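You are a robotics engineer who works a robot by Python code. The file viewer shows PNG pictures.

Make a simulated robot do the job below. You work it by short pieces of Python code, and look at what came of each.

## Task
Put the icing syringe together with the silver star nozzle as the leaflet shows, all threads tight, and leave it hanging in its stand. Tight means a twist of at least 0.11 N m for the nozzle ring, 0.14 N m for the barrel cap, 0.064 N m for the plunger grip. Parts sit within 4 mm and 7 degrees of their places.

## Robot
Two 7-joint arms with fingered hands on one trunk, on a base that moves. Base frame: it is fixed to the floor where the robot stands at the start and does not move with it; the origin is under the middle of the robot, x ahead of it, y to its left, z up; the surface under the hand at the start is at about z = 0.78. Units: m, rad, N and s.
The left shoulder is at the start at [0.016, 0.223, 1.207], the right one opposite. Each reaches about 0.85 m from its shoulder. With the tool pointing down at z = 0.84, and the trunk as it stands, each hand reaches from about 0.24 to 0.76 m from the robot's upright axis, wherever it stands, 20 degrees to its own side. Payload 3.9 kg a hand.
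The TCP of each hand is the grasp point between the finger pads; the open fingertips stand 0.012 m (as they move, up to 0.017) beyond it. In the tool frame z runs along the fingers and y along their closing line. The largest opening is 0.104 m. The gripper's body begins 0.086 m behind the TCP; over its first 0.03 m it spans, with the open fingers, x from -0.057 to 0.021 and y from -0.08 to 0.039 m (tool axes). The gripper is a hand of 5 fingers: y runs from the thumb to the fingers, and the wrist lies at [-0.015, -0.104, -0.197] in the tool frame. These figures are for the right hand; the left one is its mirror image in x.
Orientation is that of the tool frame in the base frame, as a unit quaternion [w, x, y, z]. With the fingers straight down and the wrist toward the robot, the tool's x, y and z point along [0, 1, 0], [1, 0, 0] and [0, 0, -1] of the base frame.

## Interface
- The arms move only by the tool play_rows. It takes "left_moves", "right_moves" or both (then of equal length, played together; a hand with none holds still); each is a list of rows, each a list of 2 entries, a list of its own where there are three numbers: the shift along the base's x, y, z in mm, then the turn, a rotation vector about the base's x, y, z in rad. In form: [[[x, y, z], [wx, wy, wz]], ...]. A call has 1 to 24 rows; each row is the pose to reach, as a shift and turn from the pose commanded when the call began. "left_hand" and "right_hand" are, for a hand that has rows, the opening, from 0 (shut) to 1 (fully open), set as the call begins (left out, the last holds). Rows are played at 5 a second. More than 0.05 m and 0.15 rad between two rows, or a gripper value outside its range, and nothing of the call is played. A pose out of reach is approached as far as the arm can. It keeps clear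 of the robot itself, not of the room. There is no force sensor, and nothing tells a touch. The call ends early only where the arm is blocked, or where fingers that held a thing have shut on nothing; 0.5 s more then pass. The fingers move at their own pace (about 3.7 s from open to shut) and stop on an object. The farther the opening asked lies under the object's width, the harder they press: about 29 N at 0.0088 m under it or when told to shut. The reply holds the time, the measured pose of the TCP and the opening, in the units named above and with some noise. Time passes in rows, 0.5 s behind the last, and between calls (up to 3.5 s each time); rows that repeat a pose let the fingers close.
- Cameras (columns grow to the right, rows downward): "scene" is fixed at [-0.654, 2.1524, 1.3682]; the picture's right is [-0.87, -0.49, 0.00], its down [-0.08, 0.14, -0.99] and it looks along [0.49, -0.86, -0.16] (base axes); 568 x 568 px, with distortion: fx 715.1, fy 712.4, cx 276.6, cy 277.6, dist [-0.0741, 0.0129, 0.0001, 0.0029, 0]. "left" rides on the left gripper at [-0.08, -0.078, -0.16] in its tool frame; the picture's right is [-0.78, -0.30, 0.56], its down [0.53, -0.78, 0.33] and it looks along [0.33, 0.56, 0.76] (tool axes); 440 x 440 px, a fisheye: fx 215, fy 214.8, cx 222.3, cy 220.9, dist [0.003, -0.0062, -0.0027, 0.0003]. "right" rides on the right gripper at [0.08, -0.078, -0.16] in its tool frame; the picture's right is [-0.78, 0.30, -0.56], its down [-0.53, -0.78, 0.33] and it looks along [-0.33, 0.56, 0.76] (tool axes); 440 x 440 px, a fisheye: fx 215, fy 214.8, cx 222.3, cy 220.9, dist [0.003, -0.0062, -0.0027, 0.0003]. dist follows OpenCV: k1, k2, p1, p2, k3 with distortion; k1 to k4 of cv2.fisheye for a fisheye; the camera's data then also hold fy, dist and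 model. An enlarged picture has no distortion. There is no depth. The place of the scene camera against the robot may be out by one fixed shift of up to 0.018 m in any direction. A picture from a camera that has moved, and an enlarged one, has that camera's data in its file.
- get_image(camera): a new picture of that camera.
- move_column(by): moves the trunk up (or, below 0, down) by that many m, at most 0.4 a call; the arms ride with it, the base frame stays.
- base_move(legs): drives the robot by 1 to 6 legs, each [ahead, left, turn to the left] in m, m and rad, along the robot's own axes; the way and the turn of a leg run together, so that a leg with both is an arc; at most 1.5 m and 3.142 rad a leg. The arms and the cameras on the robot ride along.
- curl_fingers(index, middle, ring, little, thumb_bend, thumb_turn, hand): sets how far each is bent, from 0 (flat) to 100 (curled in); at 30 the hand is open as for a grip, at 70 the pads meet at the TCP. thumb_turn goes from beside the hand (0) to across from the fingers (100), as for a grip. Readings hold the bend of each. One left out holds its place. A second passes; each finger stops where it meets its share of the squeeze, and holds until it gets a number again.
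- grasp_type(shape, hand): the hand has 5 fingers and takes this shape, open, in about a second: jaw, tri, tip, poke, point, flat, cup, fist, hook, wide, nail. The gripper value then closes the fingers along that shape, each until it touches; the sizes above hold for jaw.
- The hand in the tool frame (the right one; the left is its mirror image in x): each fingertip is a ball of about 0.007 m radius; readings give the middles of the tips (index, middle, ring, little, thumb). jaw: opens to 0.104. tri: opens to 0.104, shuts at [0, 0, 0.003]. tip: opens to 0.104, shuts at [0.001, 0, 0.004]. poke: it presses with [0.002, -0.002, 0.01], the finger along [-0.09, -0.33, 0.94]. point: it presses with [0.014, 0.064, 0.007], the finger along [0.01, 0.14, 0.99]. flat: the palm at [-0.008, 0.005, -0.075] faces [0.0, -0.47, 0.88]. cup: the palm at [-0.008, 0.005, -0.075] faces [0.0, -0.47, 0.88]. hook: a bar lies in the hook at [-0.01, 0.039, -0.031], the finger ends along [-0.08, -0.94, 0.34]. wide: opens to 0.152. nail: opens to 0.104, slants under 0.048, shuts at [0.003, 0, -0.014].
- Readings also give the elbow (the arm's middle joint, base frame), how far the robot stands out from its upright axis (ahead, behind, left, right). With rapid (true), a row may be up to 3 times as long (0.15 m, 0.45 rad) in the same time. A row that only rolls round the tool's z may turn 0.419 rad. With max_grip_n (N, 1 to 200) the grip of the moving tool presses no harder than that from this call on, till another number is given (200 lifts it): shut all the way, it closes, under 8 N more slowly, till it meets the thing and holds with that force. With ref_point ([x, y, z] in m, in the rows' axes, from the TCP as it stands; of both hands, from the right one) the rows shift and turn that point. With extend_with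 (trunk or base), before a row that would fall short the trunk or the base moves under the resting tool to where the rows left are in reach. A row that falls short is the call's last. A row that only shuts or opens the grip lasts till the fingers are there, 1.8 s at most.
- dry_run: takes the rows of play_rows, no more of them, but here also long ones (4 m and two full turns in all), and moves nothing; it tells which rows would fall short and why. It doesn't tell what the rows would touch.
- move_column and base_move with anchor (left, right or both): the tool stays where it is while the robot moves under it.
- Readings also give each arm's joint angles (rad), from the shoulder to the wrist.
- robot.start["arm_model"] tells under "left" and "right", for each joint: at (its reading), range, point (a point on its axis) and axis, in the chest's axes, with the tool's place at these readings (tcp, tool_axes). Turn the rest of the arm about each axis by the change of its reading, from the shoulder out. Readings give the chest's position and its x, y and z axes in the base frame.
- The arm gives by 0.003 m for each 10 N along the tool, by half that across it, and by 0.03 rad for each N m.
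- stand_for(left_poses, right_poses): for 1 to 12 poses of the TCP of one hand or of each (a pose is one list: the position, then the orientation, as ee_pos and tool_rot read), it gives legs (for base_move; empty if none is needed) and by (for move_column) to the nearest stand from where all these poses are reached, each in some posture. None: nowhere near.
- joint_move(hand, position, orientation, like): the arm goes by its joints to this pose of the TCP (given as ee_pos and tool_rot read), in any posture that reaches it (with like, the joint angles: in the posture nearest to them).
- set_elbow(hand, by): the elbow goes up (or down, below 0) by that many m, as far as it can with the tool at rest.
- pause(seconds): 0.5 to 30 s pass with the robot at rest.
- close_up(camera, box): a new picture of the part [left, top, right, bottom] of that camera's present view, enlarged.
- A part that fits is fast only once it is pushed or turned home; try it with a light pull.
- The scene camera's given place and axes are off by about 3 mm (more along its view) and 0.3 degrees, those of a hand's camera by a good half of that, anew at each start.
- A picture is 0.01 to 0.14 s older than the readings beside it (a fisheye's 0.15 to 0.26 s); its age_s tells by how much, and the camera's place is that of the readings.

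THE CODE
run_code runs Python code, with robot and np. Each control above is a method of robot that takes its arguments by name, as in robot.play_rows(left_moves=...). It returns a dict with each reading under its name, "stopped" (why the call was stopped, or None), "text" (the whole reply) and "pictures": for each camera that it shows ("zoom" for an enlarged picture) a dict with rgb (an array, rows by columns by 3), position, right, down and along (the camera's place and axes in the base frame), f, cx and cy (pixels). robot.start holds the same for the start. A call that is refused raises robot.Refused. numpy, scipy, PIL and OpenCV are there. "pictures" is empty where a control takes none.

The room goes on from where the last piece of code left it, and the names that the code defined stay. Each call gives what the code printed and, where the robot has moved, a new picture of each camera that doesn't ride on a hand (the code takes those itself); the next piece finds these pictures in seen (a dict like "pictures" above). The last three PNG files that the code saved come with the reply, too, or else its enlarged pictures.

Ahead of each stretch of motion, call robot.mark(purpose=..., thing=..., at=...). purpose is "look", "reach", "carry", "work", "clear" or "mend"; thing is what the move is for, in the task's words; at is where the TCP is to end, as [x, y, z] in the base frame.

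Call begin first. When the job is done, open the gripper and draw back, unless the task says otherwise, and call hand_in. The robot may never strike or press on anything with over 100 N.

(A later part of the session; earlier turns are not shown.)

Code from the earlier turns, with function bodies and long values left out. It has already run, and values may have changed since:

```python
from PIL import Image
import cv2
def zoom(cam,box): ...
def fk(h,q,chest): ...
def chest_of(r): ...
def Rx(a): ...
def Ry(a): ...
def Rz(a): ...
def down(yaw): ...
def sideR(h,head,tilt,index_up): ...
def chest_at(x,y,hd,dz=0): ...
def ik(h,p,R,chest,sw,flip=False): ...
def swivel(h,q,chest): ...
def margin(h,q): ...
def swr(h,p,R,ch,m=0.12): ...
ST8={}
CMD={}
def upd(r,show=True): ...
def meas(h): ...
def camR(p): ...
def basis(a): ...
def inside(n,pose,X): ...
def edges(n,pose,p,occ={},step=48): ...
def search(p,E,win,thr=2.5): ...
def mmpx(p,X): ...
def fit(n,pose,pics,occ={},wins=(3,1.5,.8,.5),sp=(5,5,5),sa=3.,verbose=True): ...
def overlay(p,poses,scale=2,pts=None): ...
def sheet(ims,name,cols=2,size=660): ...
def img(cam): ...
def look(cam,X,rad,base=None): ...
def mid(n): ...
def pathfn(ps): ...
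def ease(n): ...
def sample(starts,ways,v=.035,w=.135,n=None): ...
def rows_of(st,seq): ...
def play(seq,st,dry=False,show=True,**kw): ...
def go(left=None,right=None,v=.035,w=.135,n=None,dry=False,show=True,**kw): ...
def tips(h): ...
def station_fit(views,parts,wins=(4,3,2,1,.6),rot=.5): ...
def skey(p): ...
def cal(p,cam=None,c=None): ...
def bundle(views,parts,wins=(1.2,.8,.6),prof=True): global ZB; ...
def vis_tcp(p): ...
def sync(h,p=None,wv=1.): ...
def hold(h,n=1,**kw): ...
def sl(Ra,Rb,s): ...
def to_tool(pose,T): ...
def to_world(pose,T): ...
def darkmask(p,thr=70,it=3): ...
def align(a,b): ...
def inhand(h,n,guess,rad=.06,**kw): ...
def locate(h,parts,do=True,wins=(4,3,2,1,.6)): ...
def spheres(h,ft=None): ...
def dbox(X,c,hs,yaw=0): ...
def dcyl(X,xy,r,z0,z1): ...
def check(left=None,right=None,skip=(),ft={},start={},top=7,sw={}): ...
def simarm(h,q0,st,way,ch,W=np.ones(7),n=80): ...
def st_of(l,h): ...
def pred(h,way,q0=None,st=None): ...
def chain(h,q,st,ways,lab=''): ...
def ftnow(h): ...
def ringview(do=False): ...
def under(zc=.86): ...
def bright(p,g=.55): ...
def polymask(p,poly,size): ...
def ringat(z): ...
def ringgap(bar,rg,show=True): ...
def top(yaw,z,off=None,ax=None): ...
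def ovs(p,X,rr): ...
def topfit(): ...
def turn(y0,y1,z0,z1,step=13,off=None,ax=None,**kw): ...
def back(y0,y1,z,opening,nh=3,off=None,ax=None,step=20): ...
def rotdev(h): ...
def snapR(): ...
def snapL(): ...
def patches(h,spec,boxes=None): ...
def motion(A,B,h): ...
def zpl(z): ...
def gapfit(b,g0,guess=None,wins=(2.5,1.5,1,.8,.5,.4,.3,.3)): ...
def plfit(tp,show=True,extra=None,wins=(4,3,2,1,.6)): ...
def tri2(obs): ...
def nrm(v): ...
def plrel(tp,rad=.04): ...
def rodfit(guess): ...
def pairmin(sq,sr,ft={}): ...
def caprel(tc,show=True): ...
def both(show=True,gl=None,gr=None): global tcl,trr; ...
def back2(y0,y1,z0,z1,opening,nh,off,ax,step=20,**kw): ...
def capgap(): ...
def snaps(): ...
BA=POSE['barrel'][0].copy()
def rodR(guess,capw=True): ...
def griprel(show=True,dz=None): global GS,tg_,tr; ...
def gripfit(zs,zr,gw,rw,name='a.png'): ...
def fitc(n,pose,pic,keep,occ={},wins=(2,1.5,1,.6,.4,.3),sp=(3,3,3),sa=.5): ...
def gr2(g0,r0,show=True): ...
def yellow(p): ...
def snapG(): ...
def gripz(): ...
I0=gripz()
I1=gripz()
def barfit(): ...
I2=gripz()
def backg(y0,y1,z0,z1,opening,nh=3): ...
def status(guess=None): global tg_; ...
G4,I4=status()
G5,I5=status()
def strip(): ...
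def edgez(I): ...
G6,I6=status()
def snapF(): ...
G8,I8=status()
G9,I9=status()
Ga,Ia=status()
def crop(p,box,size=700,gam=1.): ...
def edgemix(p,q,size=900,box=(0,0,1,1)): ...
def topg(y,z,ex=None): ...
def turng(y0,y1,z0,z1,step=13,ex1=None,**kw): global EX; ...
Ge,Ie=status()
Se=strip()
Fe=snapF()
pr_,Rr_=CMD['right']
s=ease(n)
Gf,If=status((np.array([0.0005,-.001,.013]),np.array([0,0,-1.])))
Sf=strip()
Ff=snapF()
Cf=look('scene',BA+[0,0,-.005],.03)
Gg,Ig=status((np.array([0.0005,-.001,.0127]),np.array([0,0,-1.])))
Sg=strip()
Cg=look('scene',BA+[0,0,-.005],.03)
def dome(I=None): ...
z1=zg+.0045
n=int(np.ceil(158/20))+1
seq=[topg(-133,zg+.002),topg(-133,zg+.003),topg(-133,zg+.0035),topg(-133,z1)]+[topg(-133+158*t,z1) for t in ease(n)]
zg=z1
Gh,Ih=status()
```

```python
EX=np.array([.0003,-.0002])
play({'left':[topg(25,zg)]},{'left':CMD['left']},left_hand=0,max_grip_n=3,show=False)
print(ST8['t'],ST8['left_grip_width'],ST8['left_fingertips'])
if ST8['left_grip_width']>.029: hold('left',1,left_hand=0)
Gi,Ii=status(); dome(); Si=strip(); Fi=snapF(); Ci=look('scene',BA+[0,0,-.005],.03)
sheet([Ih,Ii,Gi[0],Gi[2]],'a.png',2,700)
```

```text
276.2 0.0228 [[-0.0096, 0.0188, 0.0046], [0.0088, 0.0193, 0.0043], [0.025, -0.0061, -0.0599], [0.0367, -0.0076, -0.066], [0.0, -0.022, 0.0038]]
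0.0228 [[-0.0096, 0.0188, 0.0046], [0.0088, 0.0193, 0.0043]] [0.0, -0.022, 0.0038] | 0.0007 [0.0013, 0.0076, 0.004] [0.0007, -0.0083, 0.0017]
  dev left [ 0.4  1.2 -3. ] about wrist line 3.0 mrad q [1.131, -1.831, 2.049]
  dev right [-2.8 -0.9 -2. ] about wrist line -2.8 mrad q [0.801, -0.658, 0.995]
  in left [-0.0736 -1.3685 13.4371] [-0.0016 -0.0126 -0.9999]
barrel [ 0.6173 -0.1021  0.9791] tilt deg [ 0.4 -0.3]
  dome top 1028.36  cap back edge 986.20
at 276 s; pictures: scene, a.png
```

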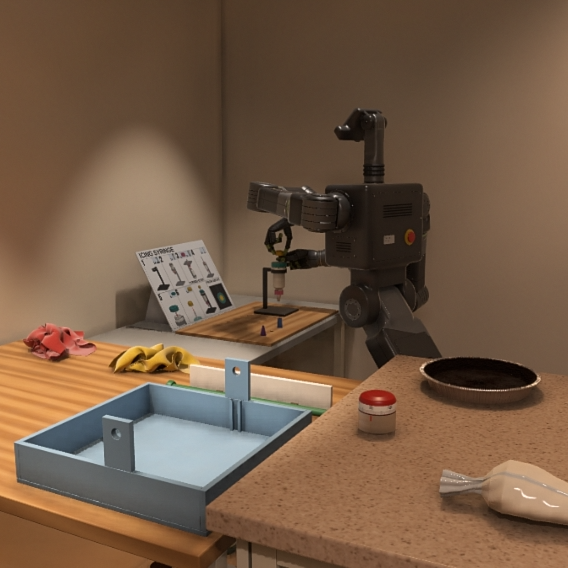

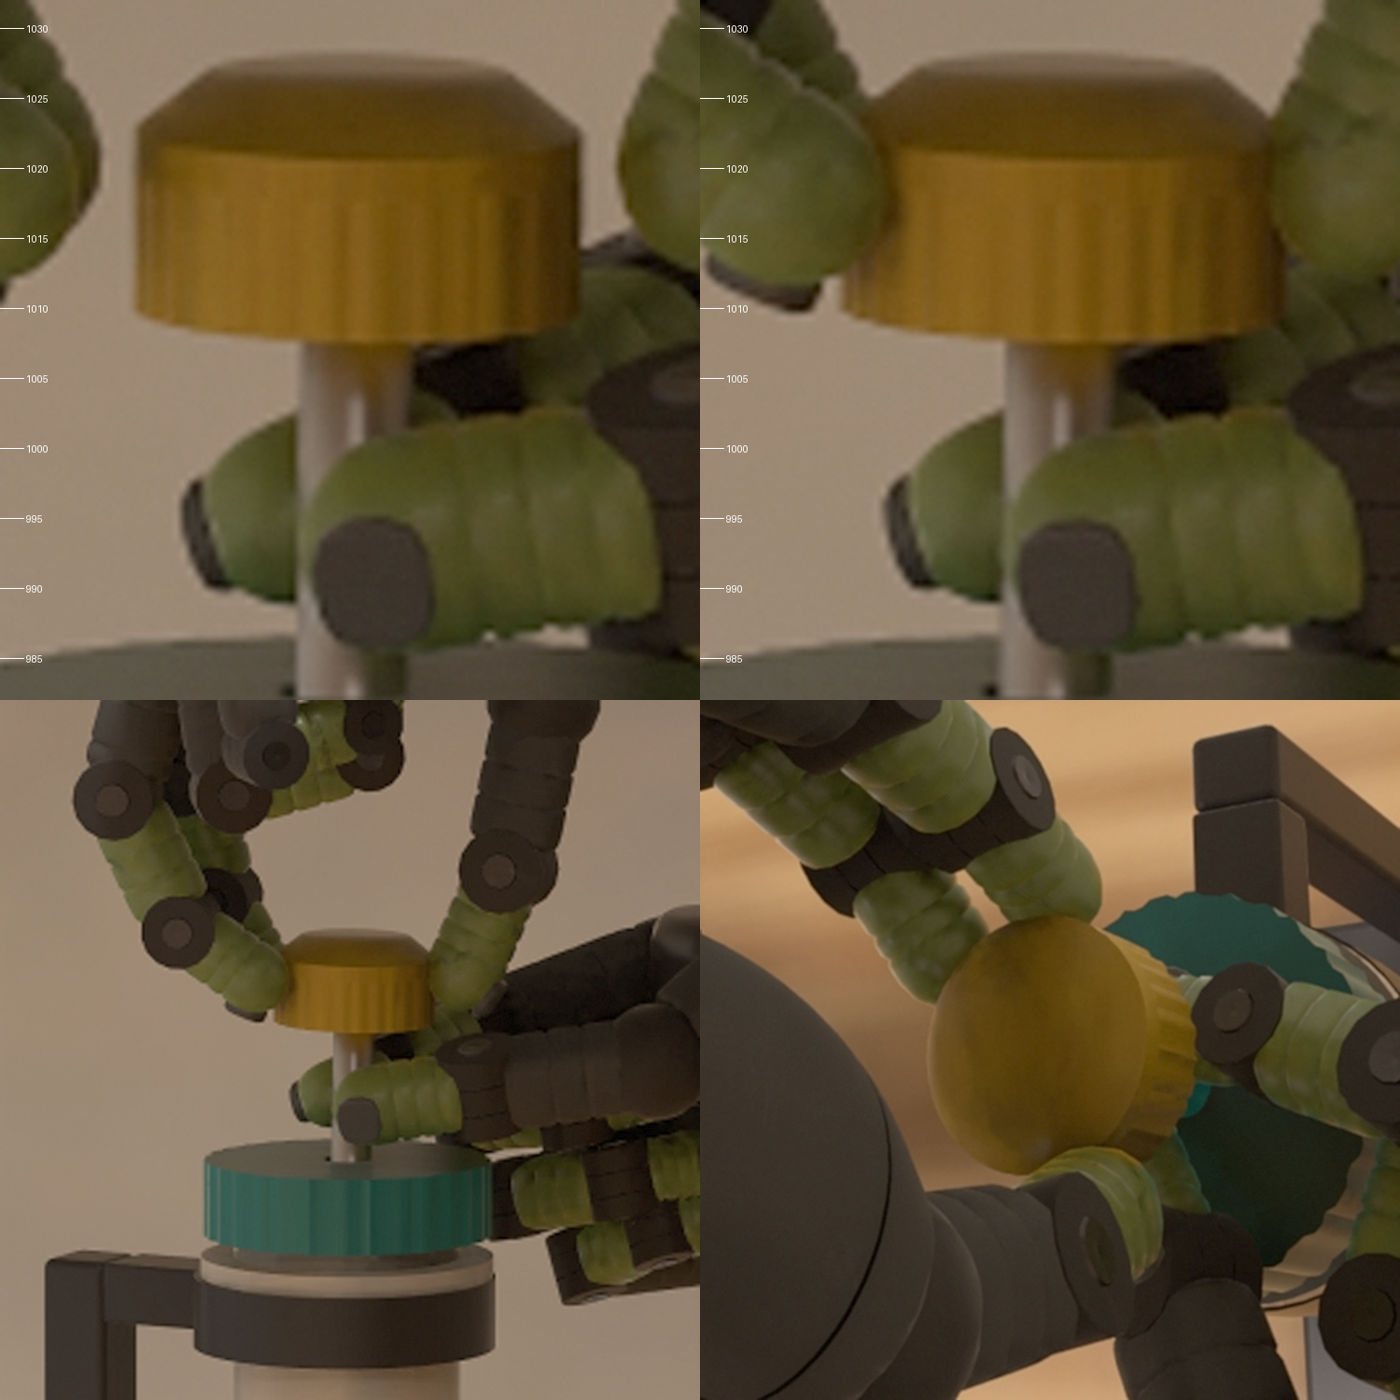

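```python
turng(25,-15,zg,zg-.0005,step=10); zg-=.0005
Gj,Ij=status(); dome(); Sj=strip(); Fj=snapF()
sheet([edgemix(Fi,Fj),edgemix(Gi[2],Gj[2])],'b.png',2,900); sheet([Ii,Ij],'a.png',2,700); Image.fromarray(np.r_[Si,Sj]).save('c.png')
```

```text
L [0.6158, -0.1028, 1.0216] w 0.0229 q [1.689, 0.054, -1.644, 1.529, 1.025, -1.478, 1.548] el [0.556, 0.2386, 1.2369] sw 97
R [0.6149, -0.1072, 0.9937] w 0.0007 q [0.077, 0.22, -0.113, 2.016, 0.803, -0.658, 0.995] el [0.1318, -0.1715, 0.8882] sw 15
  left err mm [ 0.2 -0.3 -2.3] deg [ 0.23 -0.11 -0.11] rows 5
0.0229 [[-0.0096, 0.0188, 0.0046], [0.0088, 0.0193, 0.0043]] [0.0, -0.022, 0.0038] | 0.0007 [0.0013, 0.0076, 0.004] [0.0007, -0.0083, 0.0017]
  dev left [ 6.3  2.  -0.6] about wrist line 2.9 mrad q [1.025, -1.478, 1.548]
  dev right [-2.7 -0.9 -2. ] about wrist line -2.7 mrad q [0.803, -0.658, 0.995]
  in left [ 0.4946 -1.1474 13.1133] [-0.0089 -0.0149 -0.9998]
barrel [ 0.6172 -0.1021  0.9792] tilt deg [ 0.6 -0.3]
  dome top 1028.34  cap back edge 986.28
at 278 s; pictures: scene, b.png, a.png, c.png
```

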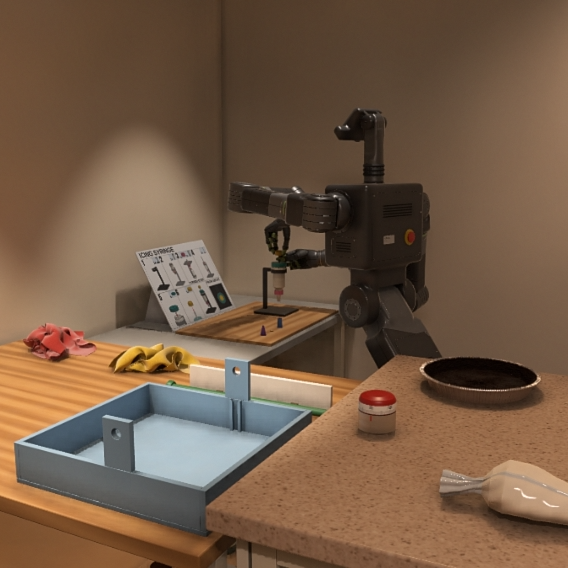

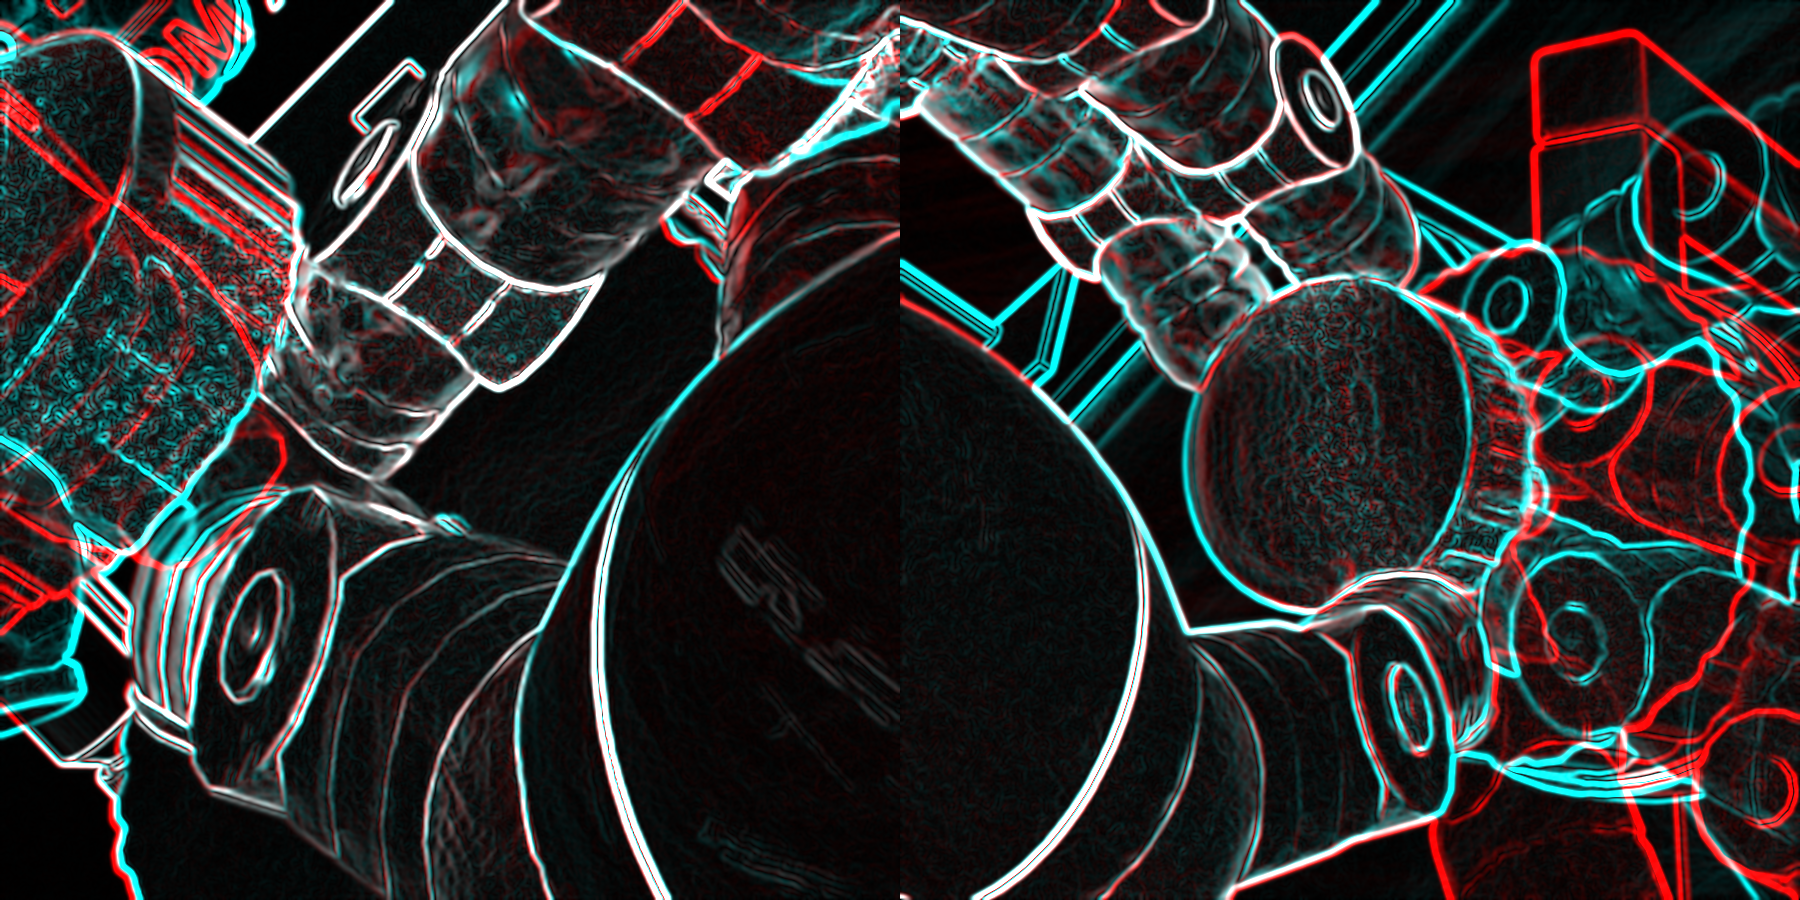

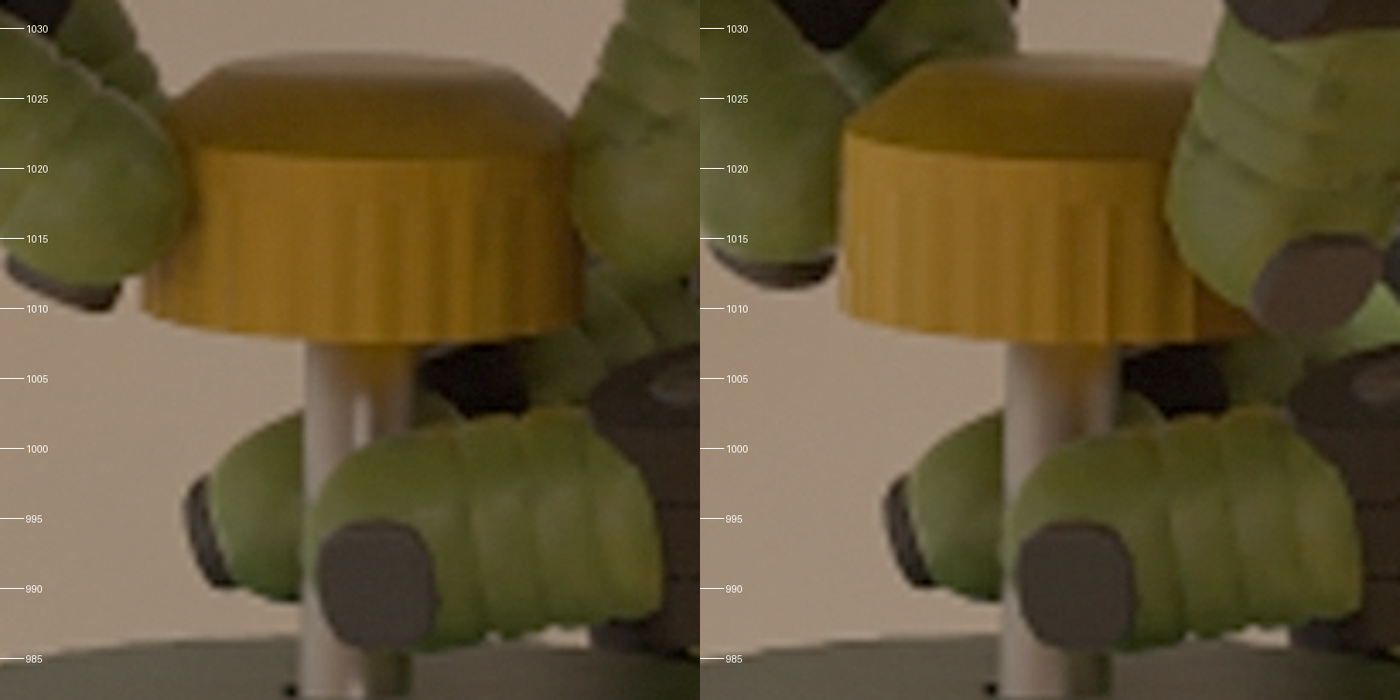

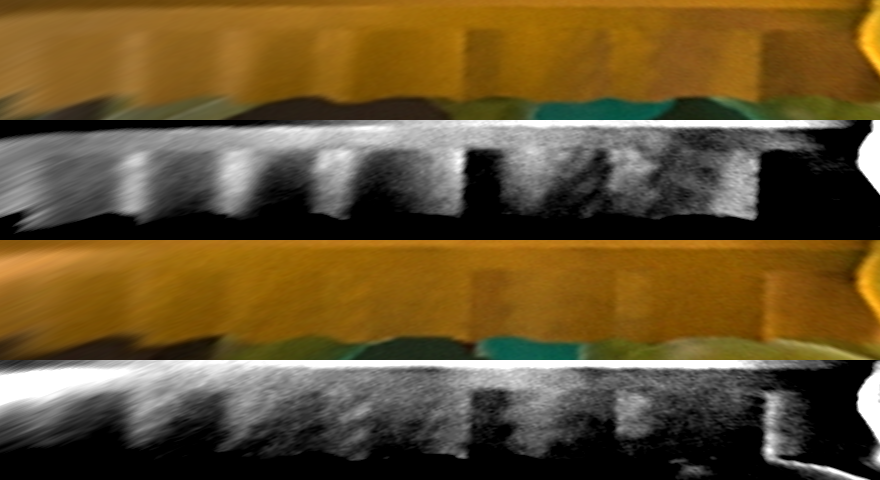

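```python
import inspect
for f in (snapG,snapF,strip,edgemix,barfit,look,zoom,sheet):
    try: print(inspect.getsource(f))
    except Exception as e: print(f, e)
sA,gA=status(); dome(); edgez(gA)
gA.save('gA.png')
print(type(sA))
```

```text
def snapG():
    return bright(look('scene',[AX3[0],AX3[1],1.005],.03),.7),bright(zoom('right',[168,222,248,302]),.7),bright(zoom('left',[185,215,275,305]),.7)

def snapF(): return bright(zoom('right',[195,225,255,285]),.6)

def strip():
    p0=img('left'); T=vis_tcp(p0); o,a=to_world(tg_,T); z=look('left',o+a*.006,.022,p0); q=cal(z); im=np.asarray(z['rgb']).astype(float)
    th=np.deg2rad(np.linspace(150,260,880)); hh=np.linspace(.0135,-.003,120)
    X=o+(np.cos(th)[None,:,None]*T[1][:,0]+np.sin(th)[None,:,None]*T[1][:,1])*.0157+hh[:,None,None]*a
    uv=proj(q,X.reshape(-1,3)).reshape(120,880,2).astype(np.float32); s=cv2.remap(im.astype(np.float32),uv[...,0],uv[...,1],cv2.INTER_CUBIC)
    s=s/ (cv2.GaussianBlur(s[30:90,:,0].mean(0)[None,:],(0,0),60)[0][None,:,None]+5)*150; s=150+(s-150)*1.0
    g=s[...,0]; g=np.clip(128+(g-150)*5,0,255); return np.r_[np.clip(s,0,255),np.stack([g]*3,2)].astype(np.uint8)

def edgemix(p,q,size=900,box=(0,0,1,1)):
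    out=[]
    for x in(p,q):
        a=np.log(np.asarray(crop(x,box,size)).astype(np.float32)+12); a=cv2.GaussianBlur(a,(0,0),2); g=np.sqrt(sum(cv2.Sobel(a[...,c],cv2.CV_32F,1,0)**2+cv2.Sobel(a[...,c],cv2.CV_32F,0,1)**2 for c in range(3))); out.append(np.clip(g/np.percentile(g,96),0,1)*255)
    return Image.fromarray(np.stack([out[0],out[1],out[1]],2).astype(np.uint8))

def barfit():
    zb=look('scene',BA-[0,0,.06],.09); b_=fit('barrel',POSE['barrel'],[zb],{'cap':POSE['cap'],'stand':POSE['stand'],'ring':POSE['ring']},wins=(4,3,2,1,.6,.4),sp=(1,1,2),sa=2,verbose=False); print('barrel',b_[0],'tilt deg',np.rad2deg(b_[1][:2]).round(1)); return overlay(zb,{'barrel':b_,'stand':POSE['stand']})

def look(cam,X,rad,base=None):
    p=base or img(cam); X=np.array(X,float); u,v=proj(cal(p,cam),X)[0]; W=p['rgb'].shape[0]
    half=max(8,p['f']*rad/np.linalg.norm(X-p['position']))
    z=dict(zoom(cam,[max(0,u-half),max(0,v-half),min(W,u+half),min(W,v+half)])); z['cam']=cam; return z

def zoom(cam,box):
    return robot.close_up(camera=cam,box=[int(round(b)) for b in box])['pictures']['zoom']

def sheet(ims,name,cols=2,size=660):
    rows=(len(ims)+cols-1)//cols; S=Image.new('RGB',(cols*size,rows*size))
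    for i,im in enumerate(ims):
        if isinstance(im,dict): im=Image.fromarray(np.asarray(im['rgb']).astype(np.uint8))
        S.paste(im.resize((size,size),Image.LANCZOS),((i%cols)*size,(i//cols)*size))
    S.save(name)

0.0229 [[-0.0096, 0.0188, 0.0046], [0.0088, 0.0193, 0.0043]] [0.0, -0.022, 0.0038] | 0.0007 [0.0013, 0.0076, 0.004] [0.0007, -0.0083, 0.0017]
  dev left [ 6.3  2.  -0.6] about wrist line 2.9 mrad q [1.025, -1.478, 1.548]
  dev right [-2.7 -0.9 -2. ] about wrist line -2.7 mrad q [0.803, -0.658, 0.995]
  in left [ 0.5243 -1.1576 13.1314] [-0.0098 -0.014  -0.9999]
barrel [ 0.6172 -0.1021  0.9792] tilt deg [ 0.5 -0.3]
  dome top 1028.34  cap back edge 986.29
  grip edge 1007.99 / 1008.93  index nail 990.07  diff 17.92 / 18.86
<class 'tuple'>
at 278 s; pictures: gA.png
```

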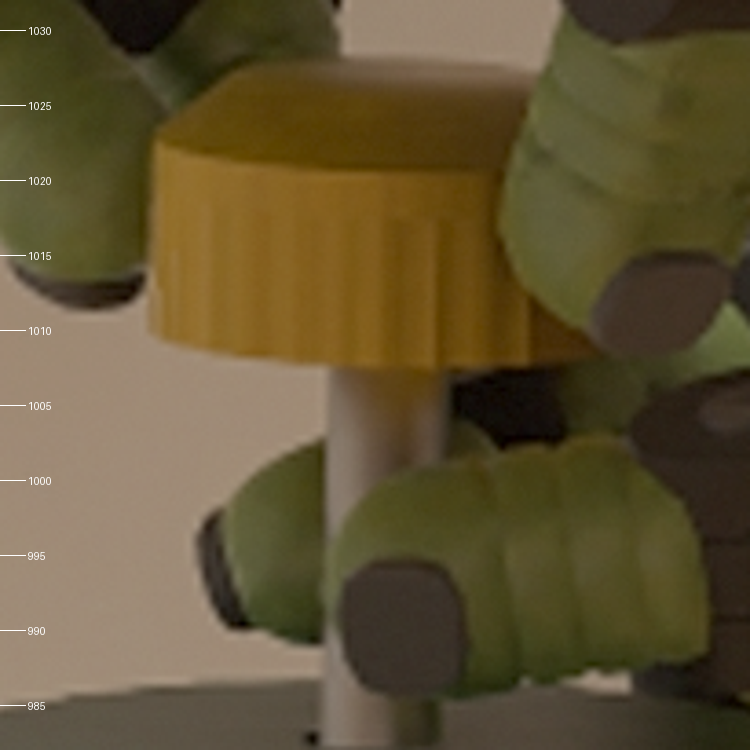

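```python
robot.mark(purpose='work',thing='plunger grip',at=[float(x) for x in topg(-115,zg-.0003)[0]])
r=turng(-15,-115,zg,zg-.0003); zg-=.0003
sB,gB=status(); dome(); edgez(gB)
sheet([gA,gB,sA[1],sB[1]],'cmp.png',size=660)
```

```text
L [0.6159, -0.103, 1.0212] w 0.0233 q [1.499, 0.138, -1.36, 1.127, 1.855, -1.237, -0.796] el [0.563, 0.2675, 1.1821] sw 78
R [0.6145, -0.1052, 0.9916] w 0.0006 q [0.077, 0.218, -0.113, 2.018, 0.799, -0.658, 0.997] el [0.1296, -0.169, 0.888] sw 15
  left err mm [-0.1 -0.4 -2.4] deg [-0.06  0.25 -0.07] rows 9
0.0233 [[-0.0093, 0.018, 0.0046], [0.0091, 0.0181, 0.0047]] [0.0003, -0.0232, 0.0032] | 0.0006 [0.0013, 0.0076, 0.004] [0.0007, -0.0083, 0.0017]
  dev left [ 0.2  1.4 -2.5] about wrist line 1.6 mrad q [1.855, -1.237, -0.796]
  dev right [-1.6 -0.5 -0.6] about wrist line -1.6 mrad q [0.799, -0.658, 0.997]
  in left [ 0.7067 -1.861  13.0149] [-0.0142 -0.008  -0.9999]
barrel [ 0.6173 -0.1021  0.9791] tilt deg [ 0.2 -0.4]
  dome top 1028.03  cap back edge 986.26
  grip edge 1007.21 / 1008.19  index nail 989.95  diff 17.26 / 18.24
at 280 s; pictures: scene, cmp.png
```

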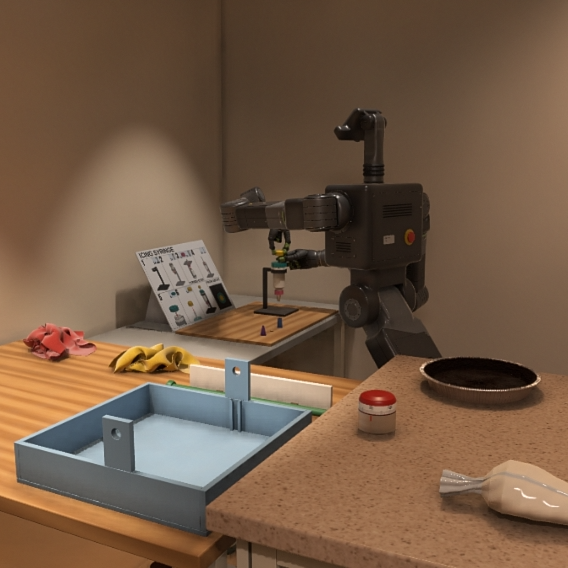

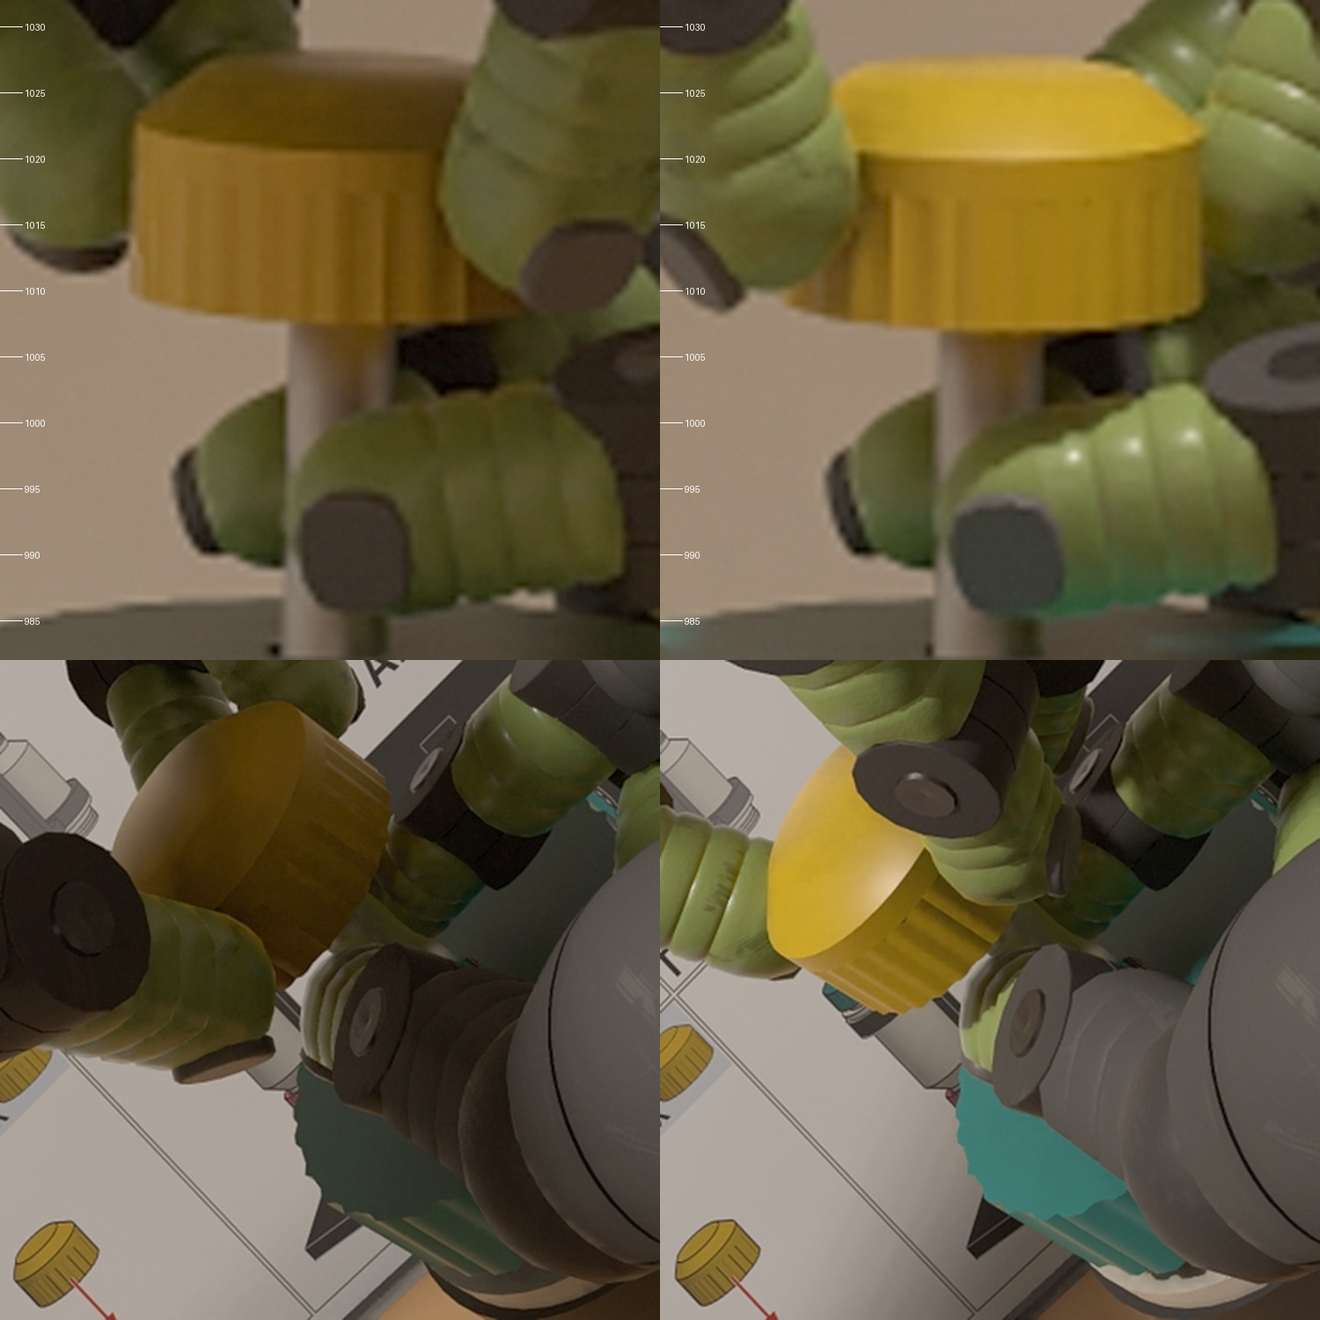

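```python
r=turng(-115,-150,zg,zg-.0001); zg-=.0001
sC,gC=status(); dome(); edgez(gC)
sheet([gB,gC,sB[1],sC[1]],'cmp.png',size=660)
```

```text
L [0.6163, -0.1027, 1.0209] w 0.0232 q [1.567, -0.143, -1.408, 0.562, 2.07, -1.665, -1.581] el [0.5326, 0.1776, 1.2016] sw 81
R [0.6146, -0.1053, 0.9916] w 0.0006 q [0.077, 0.218, -0.113, 2.018, 0.798, -0.66, 0.997] el [0.1339, -0.1697, 0.8853] sw 15
  left err mm [ 0.2 -0.4 -2.6] deg [ 0.02  0.26 -0.41] rows 4
0.0232 [[-0.0093, 0.018, 0.0046], [0.0091, 0.0181, 0.0047]] [0.0003, -0.0232, 0.0032] | 0.0006 [0.0013, 0.0076, 0.004] [0.0013, -0.0077, 0.003]
  dev left [ 0.3  1.9 -6.4] about wrist line 5.2 mrad q [2.07, -1.665, -1.581]
  dev right [-1.2 -0.5 -0.6] about wrist line -1.2 mrad q [0.798, -0.66, 0.997]
  in left [ 1.0308 -1.8676 13.1809] [-0.0143 -0.0038 -0.9999]
barrel [ 0.6171 -0.1023  0.9791] tilt deg [ 0.2 -0.4]
  dome top 1027.83  cap back edge 986.22
  grip edge 1007.09 / 1007.73  index nail 989.89  diff 17.19 / 17.84
at 281 s; pictures: scene, cmp.png
```

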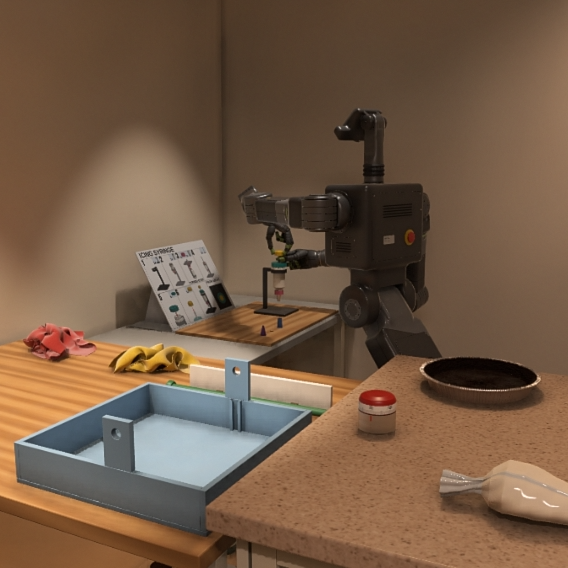

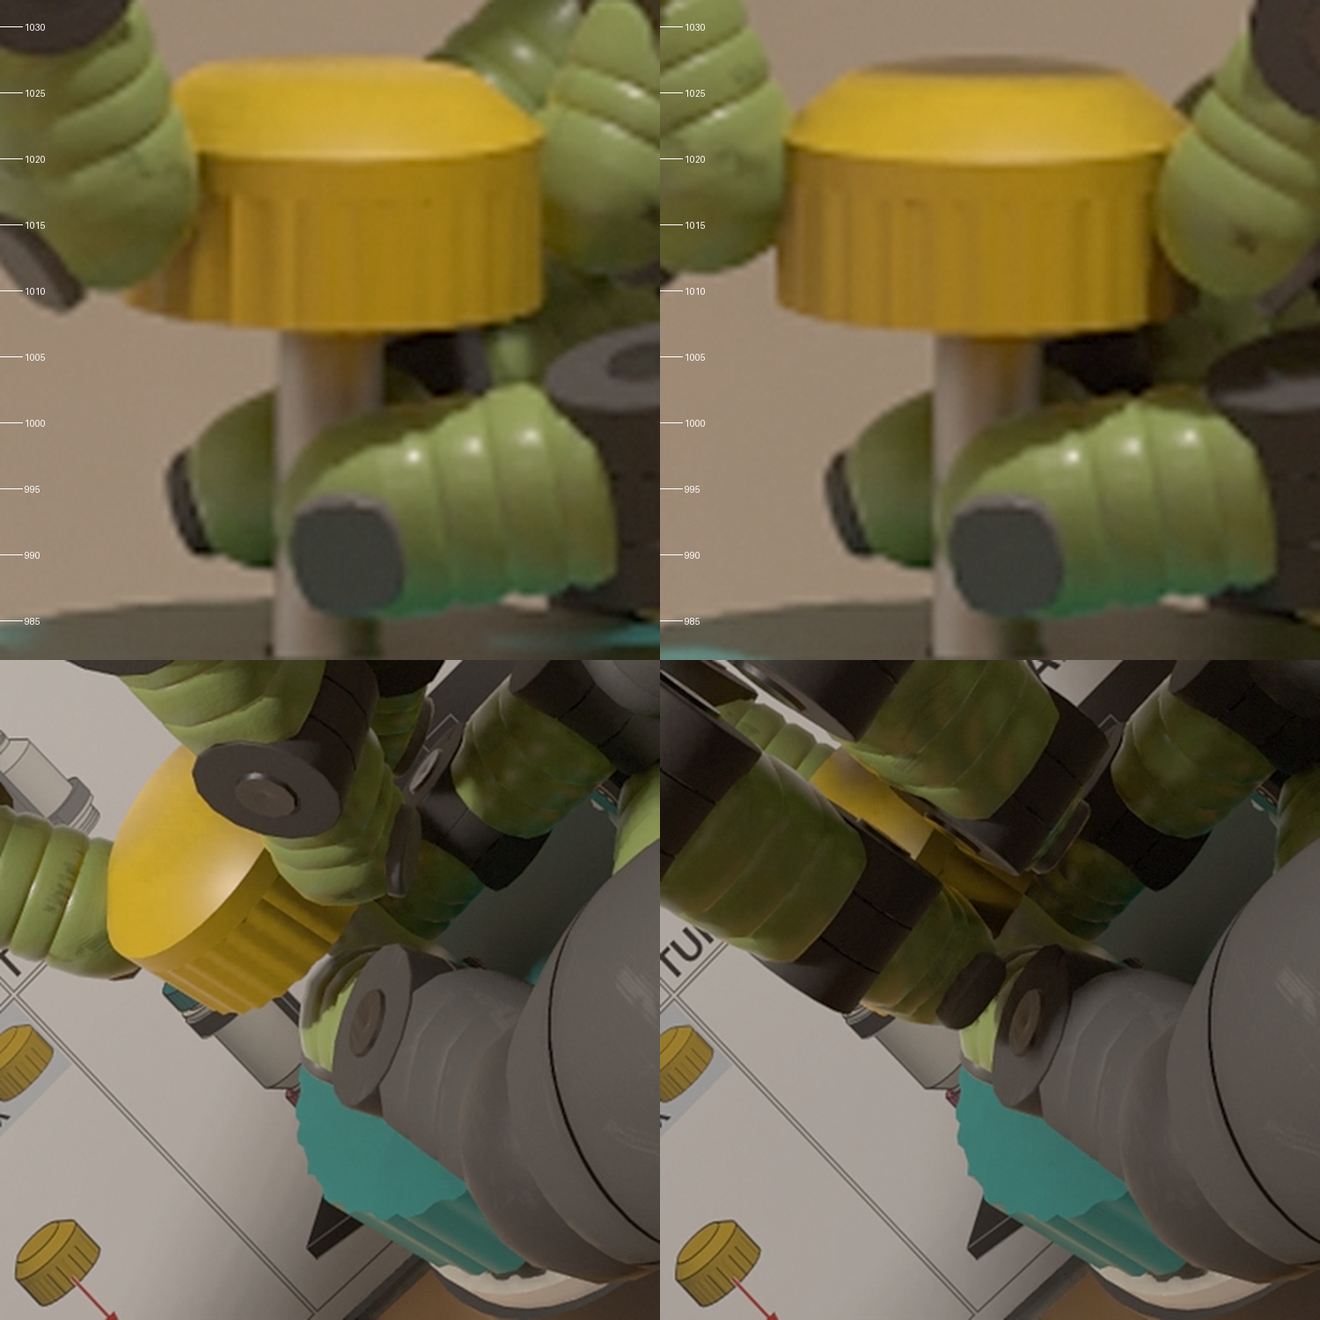

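```python
robot.mark(purpose='work',thing='plunger grip',at=[float(x) for x in topg(25,zg)[0]])
r=backg(-150,25,zg,zg,.36)
g0=gripz(); dome(); edgez(g0)
r=hold('left',4,left_hand=0,max_grip_n=6)
sD,gD=status(); dome(); edgez(gD)
sheet([g0,gD,sD[1],sD[2]],'cmp.png',size=660)
```

```text
L [0.6151, -0.1037, 1.0206] w 0.0369 q [1.686, -0.173, -1.653, 1.22, 1.129, -1.833, 2.056] el [0.5277, 0.1713, 1.233] sw 99
R [0.6146, -0.1057, 0.9915] w 0.0008 q [0.079, 0.218, -0.113, 2.016, 0.798, -0.66, 0.997] el [0.1331, -0.1696, 0.8871] sw 15
  left err mm [ 0.1 -1.6 -2.9] deg [-0.04  0.16  0.16] rows 13
  dome top 1027.82  cap back edge 986.13
  grip edge 1007.25 / 1008.20  index nail 990.00  diff 17.26 / 18.20
left t 286.9 w 0.0256 [60.0, 60.0, 100.0, 100.0, 60.0, 100.0] [[-0.0095, 0.0206, 0.0042], [0.0083, 0.0198, 0.0038], [0.0251, -0.0071, -0.0635], [0.0372, -0.0071, -0.0679], [-0.0005, -0.021, 0.0035]] [0.6151, -0.1037, 1.0202]
0.0256 [[-0.0095, 0.0206, 0.0042], [0.0083, 0.0198, 0.0038]] [-0.0005, -0.021, 0.0035] | 0.0008 [0.0013, 0.0076, 0.004] [0.0013, -0.0085, 0.0024]
  dev left [-3.2  2.4 -1.3] about wrist line -0.0 mrad q [1.131, -1.833, 2.053]
  dev right [-1.4  0.5 -0.2] about wrist line -1.0 mrad q [0.799, -0.66, 0.997]
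  in left [ 0.826   0.5104 13.1936] [ 0.0216 -0.0144 -0.9997]
barrel [ 0.6171 -0.1023  0.9791] tilt deg [ 0.4 -0.3]
  dome top 1027.84  cap back edge 986.18
  grip edge 1007.43 / 1008.30  index nail 990.02  diff 17.41 / 18.28
at 287 s; pictures: scene, cmp.png
```

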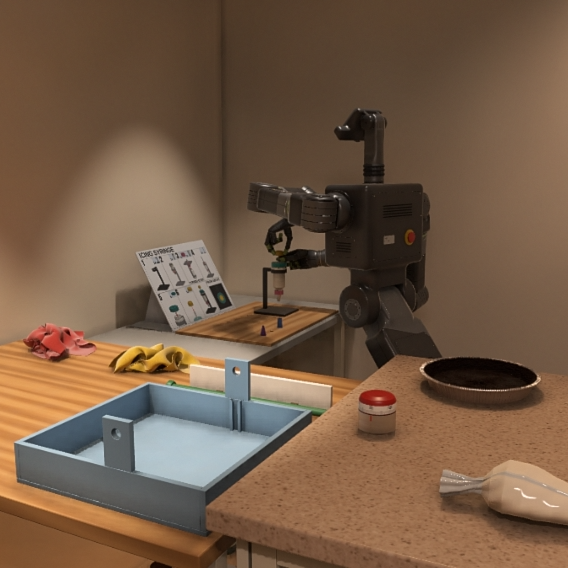

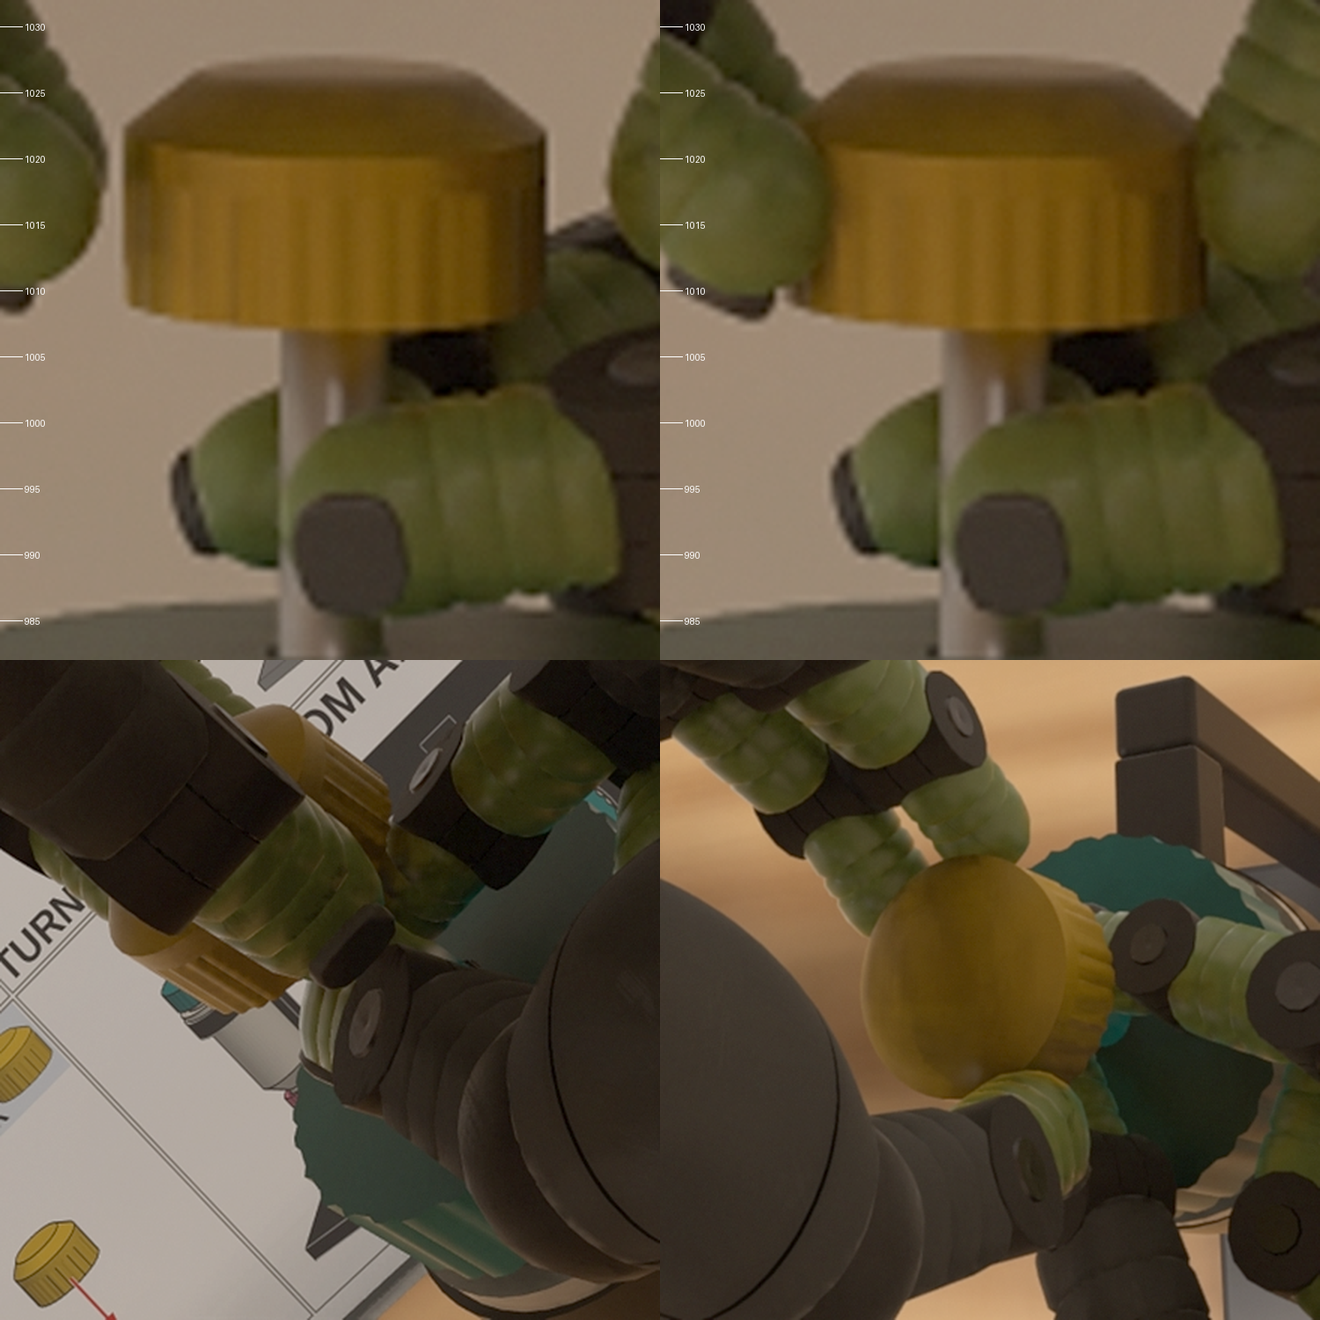

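```python
stD=strip()
robot.mark(purpose='work',thing='plunger grip',at=[float(x) for x in topg(-150,zg-.0005)[0]])
r=turng(25,-150,zg,zg-.0005); zg-=.0005
sE,gE=status(); dome(); edgez(gE); stE=strip()
sheet([gC,gE,sD[2],sE[2]],'cmp.png',size=660)
Image.fromarray(np.r_[stD,stE]).save('strip.png')
edgemix({'rgb':np.asarray(gC)},{'rgb':np.asarray(gE)}).save('mix.png')
```

```text
L [0.6161, -0.1049, 1.0206] w 0.0271 q [1.552, -0.145, -1.363, 0.564, 2.023, -1.674, -1.571] el [0.5306, 0.1793, 1.199] sw 78
R [0.6145, -0.1071, 0.9925] w 0.0009 q [0.075, 0.22, -0.112, 2.018, 0.799, -0.658, 0.995] el [0.134, -0.1677, 0.888] sw 15
  left err mm [-0.  -2.6 -2.4] deg [ 0.02  0.26 -0.16] rows 15
0.0271 [[-0.0095, 0.0206, 0.0042], [0.0075, 0.0189, 0.0043]] [-0.0005, -0.021, 0.0035] | 0.0009 [0.0024, 0.0076, 0.0045] [0.0007, -0.008, 0.0026]
  dev left [ 0.2  3.3 -0.4] about wrist line -0.3 mrad q [2.023, -1.674, -1.571]
  dev right [-1.1  0.2 -0.8] about wrist line -0.8 mrad q [0.799, -0.658, 0.995]
  in left [ 1.281  -0.0987 13.0149] [-0.0107  0.0022 -0.9999]
barrel [ 0.6168 -0.1023  0.9792] tilt deg [ 0.4 -0.4]
  dome top 1027.76  cap back edge 986.27
  grip edge 1007.18 / 1008.31  index nail 990.51  diff 16.67 / 17.80
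at 290 s; pictures: scene, cmp.png, strip.png, mix.png
```

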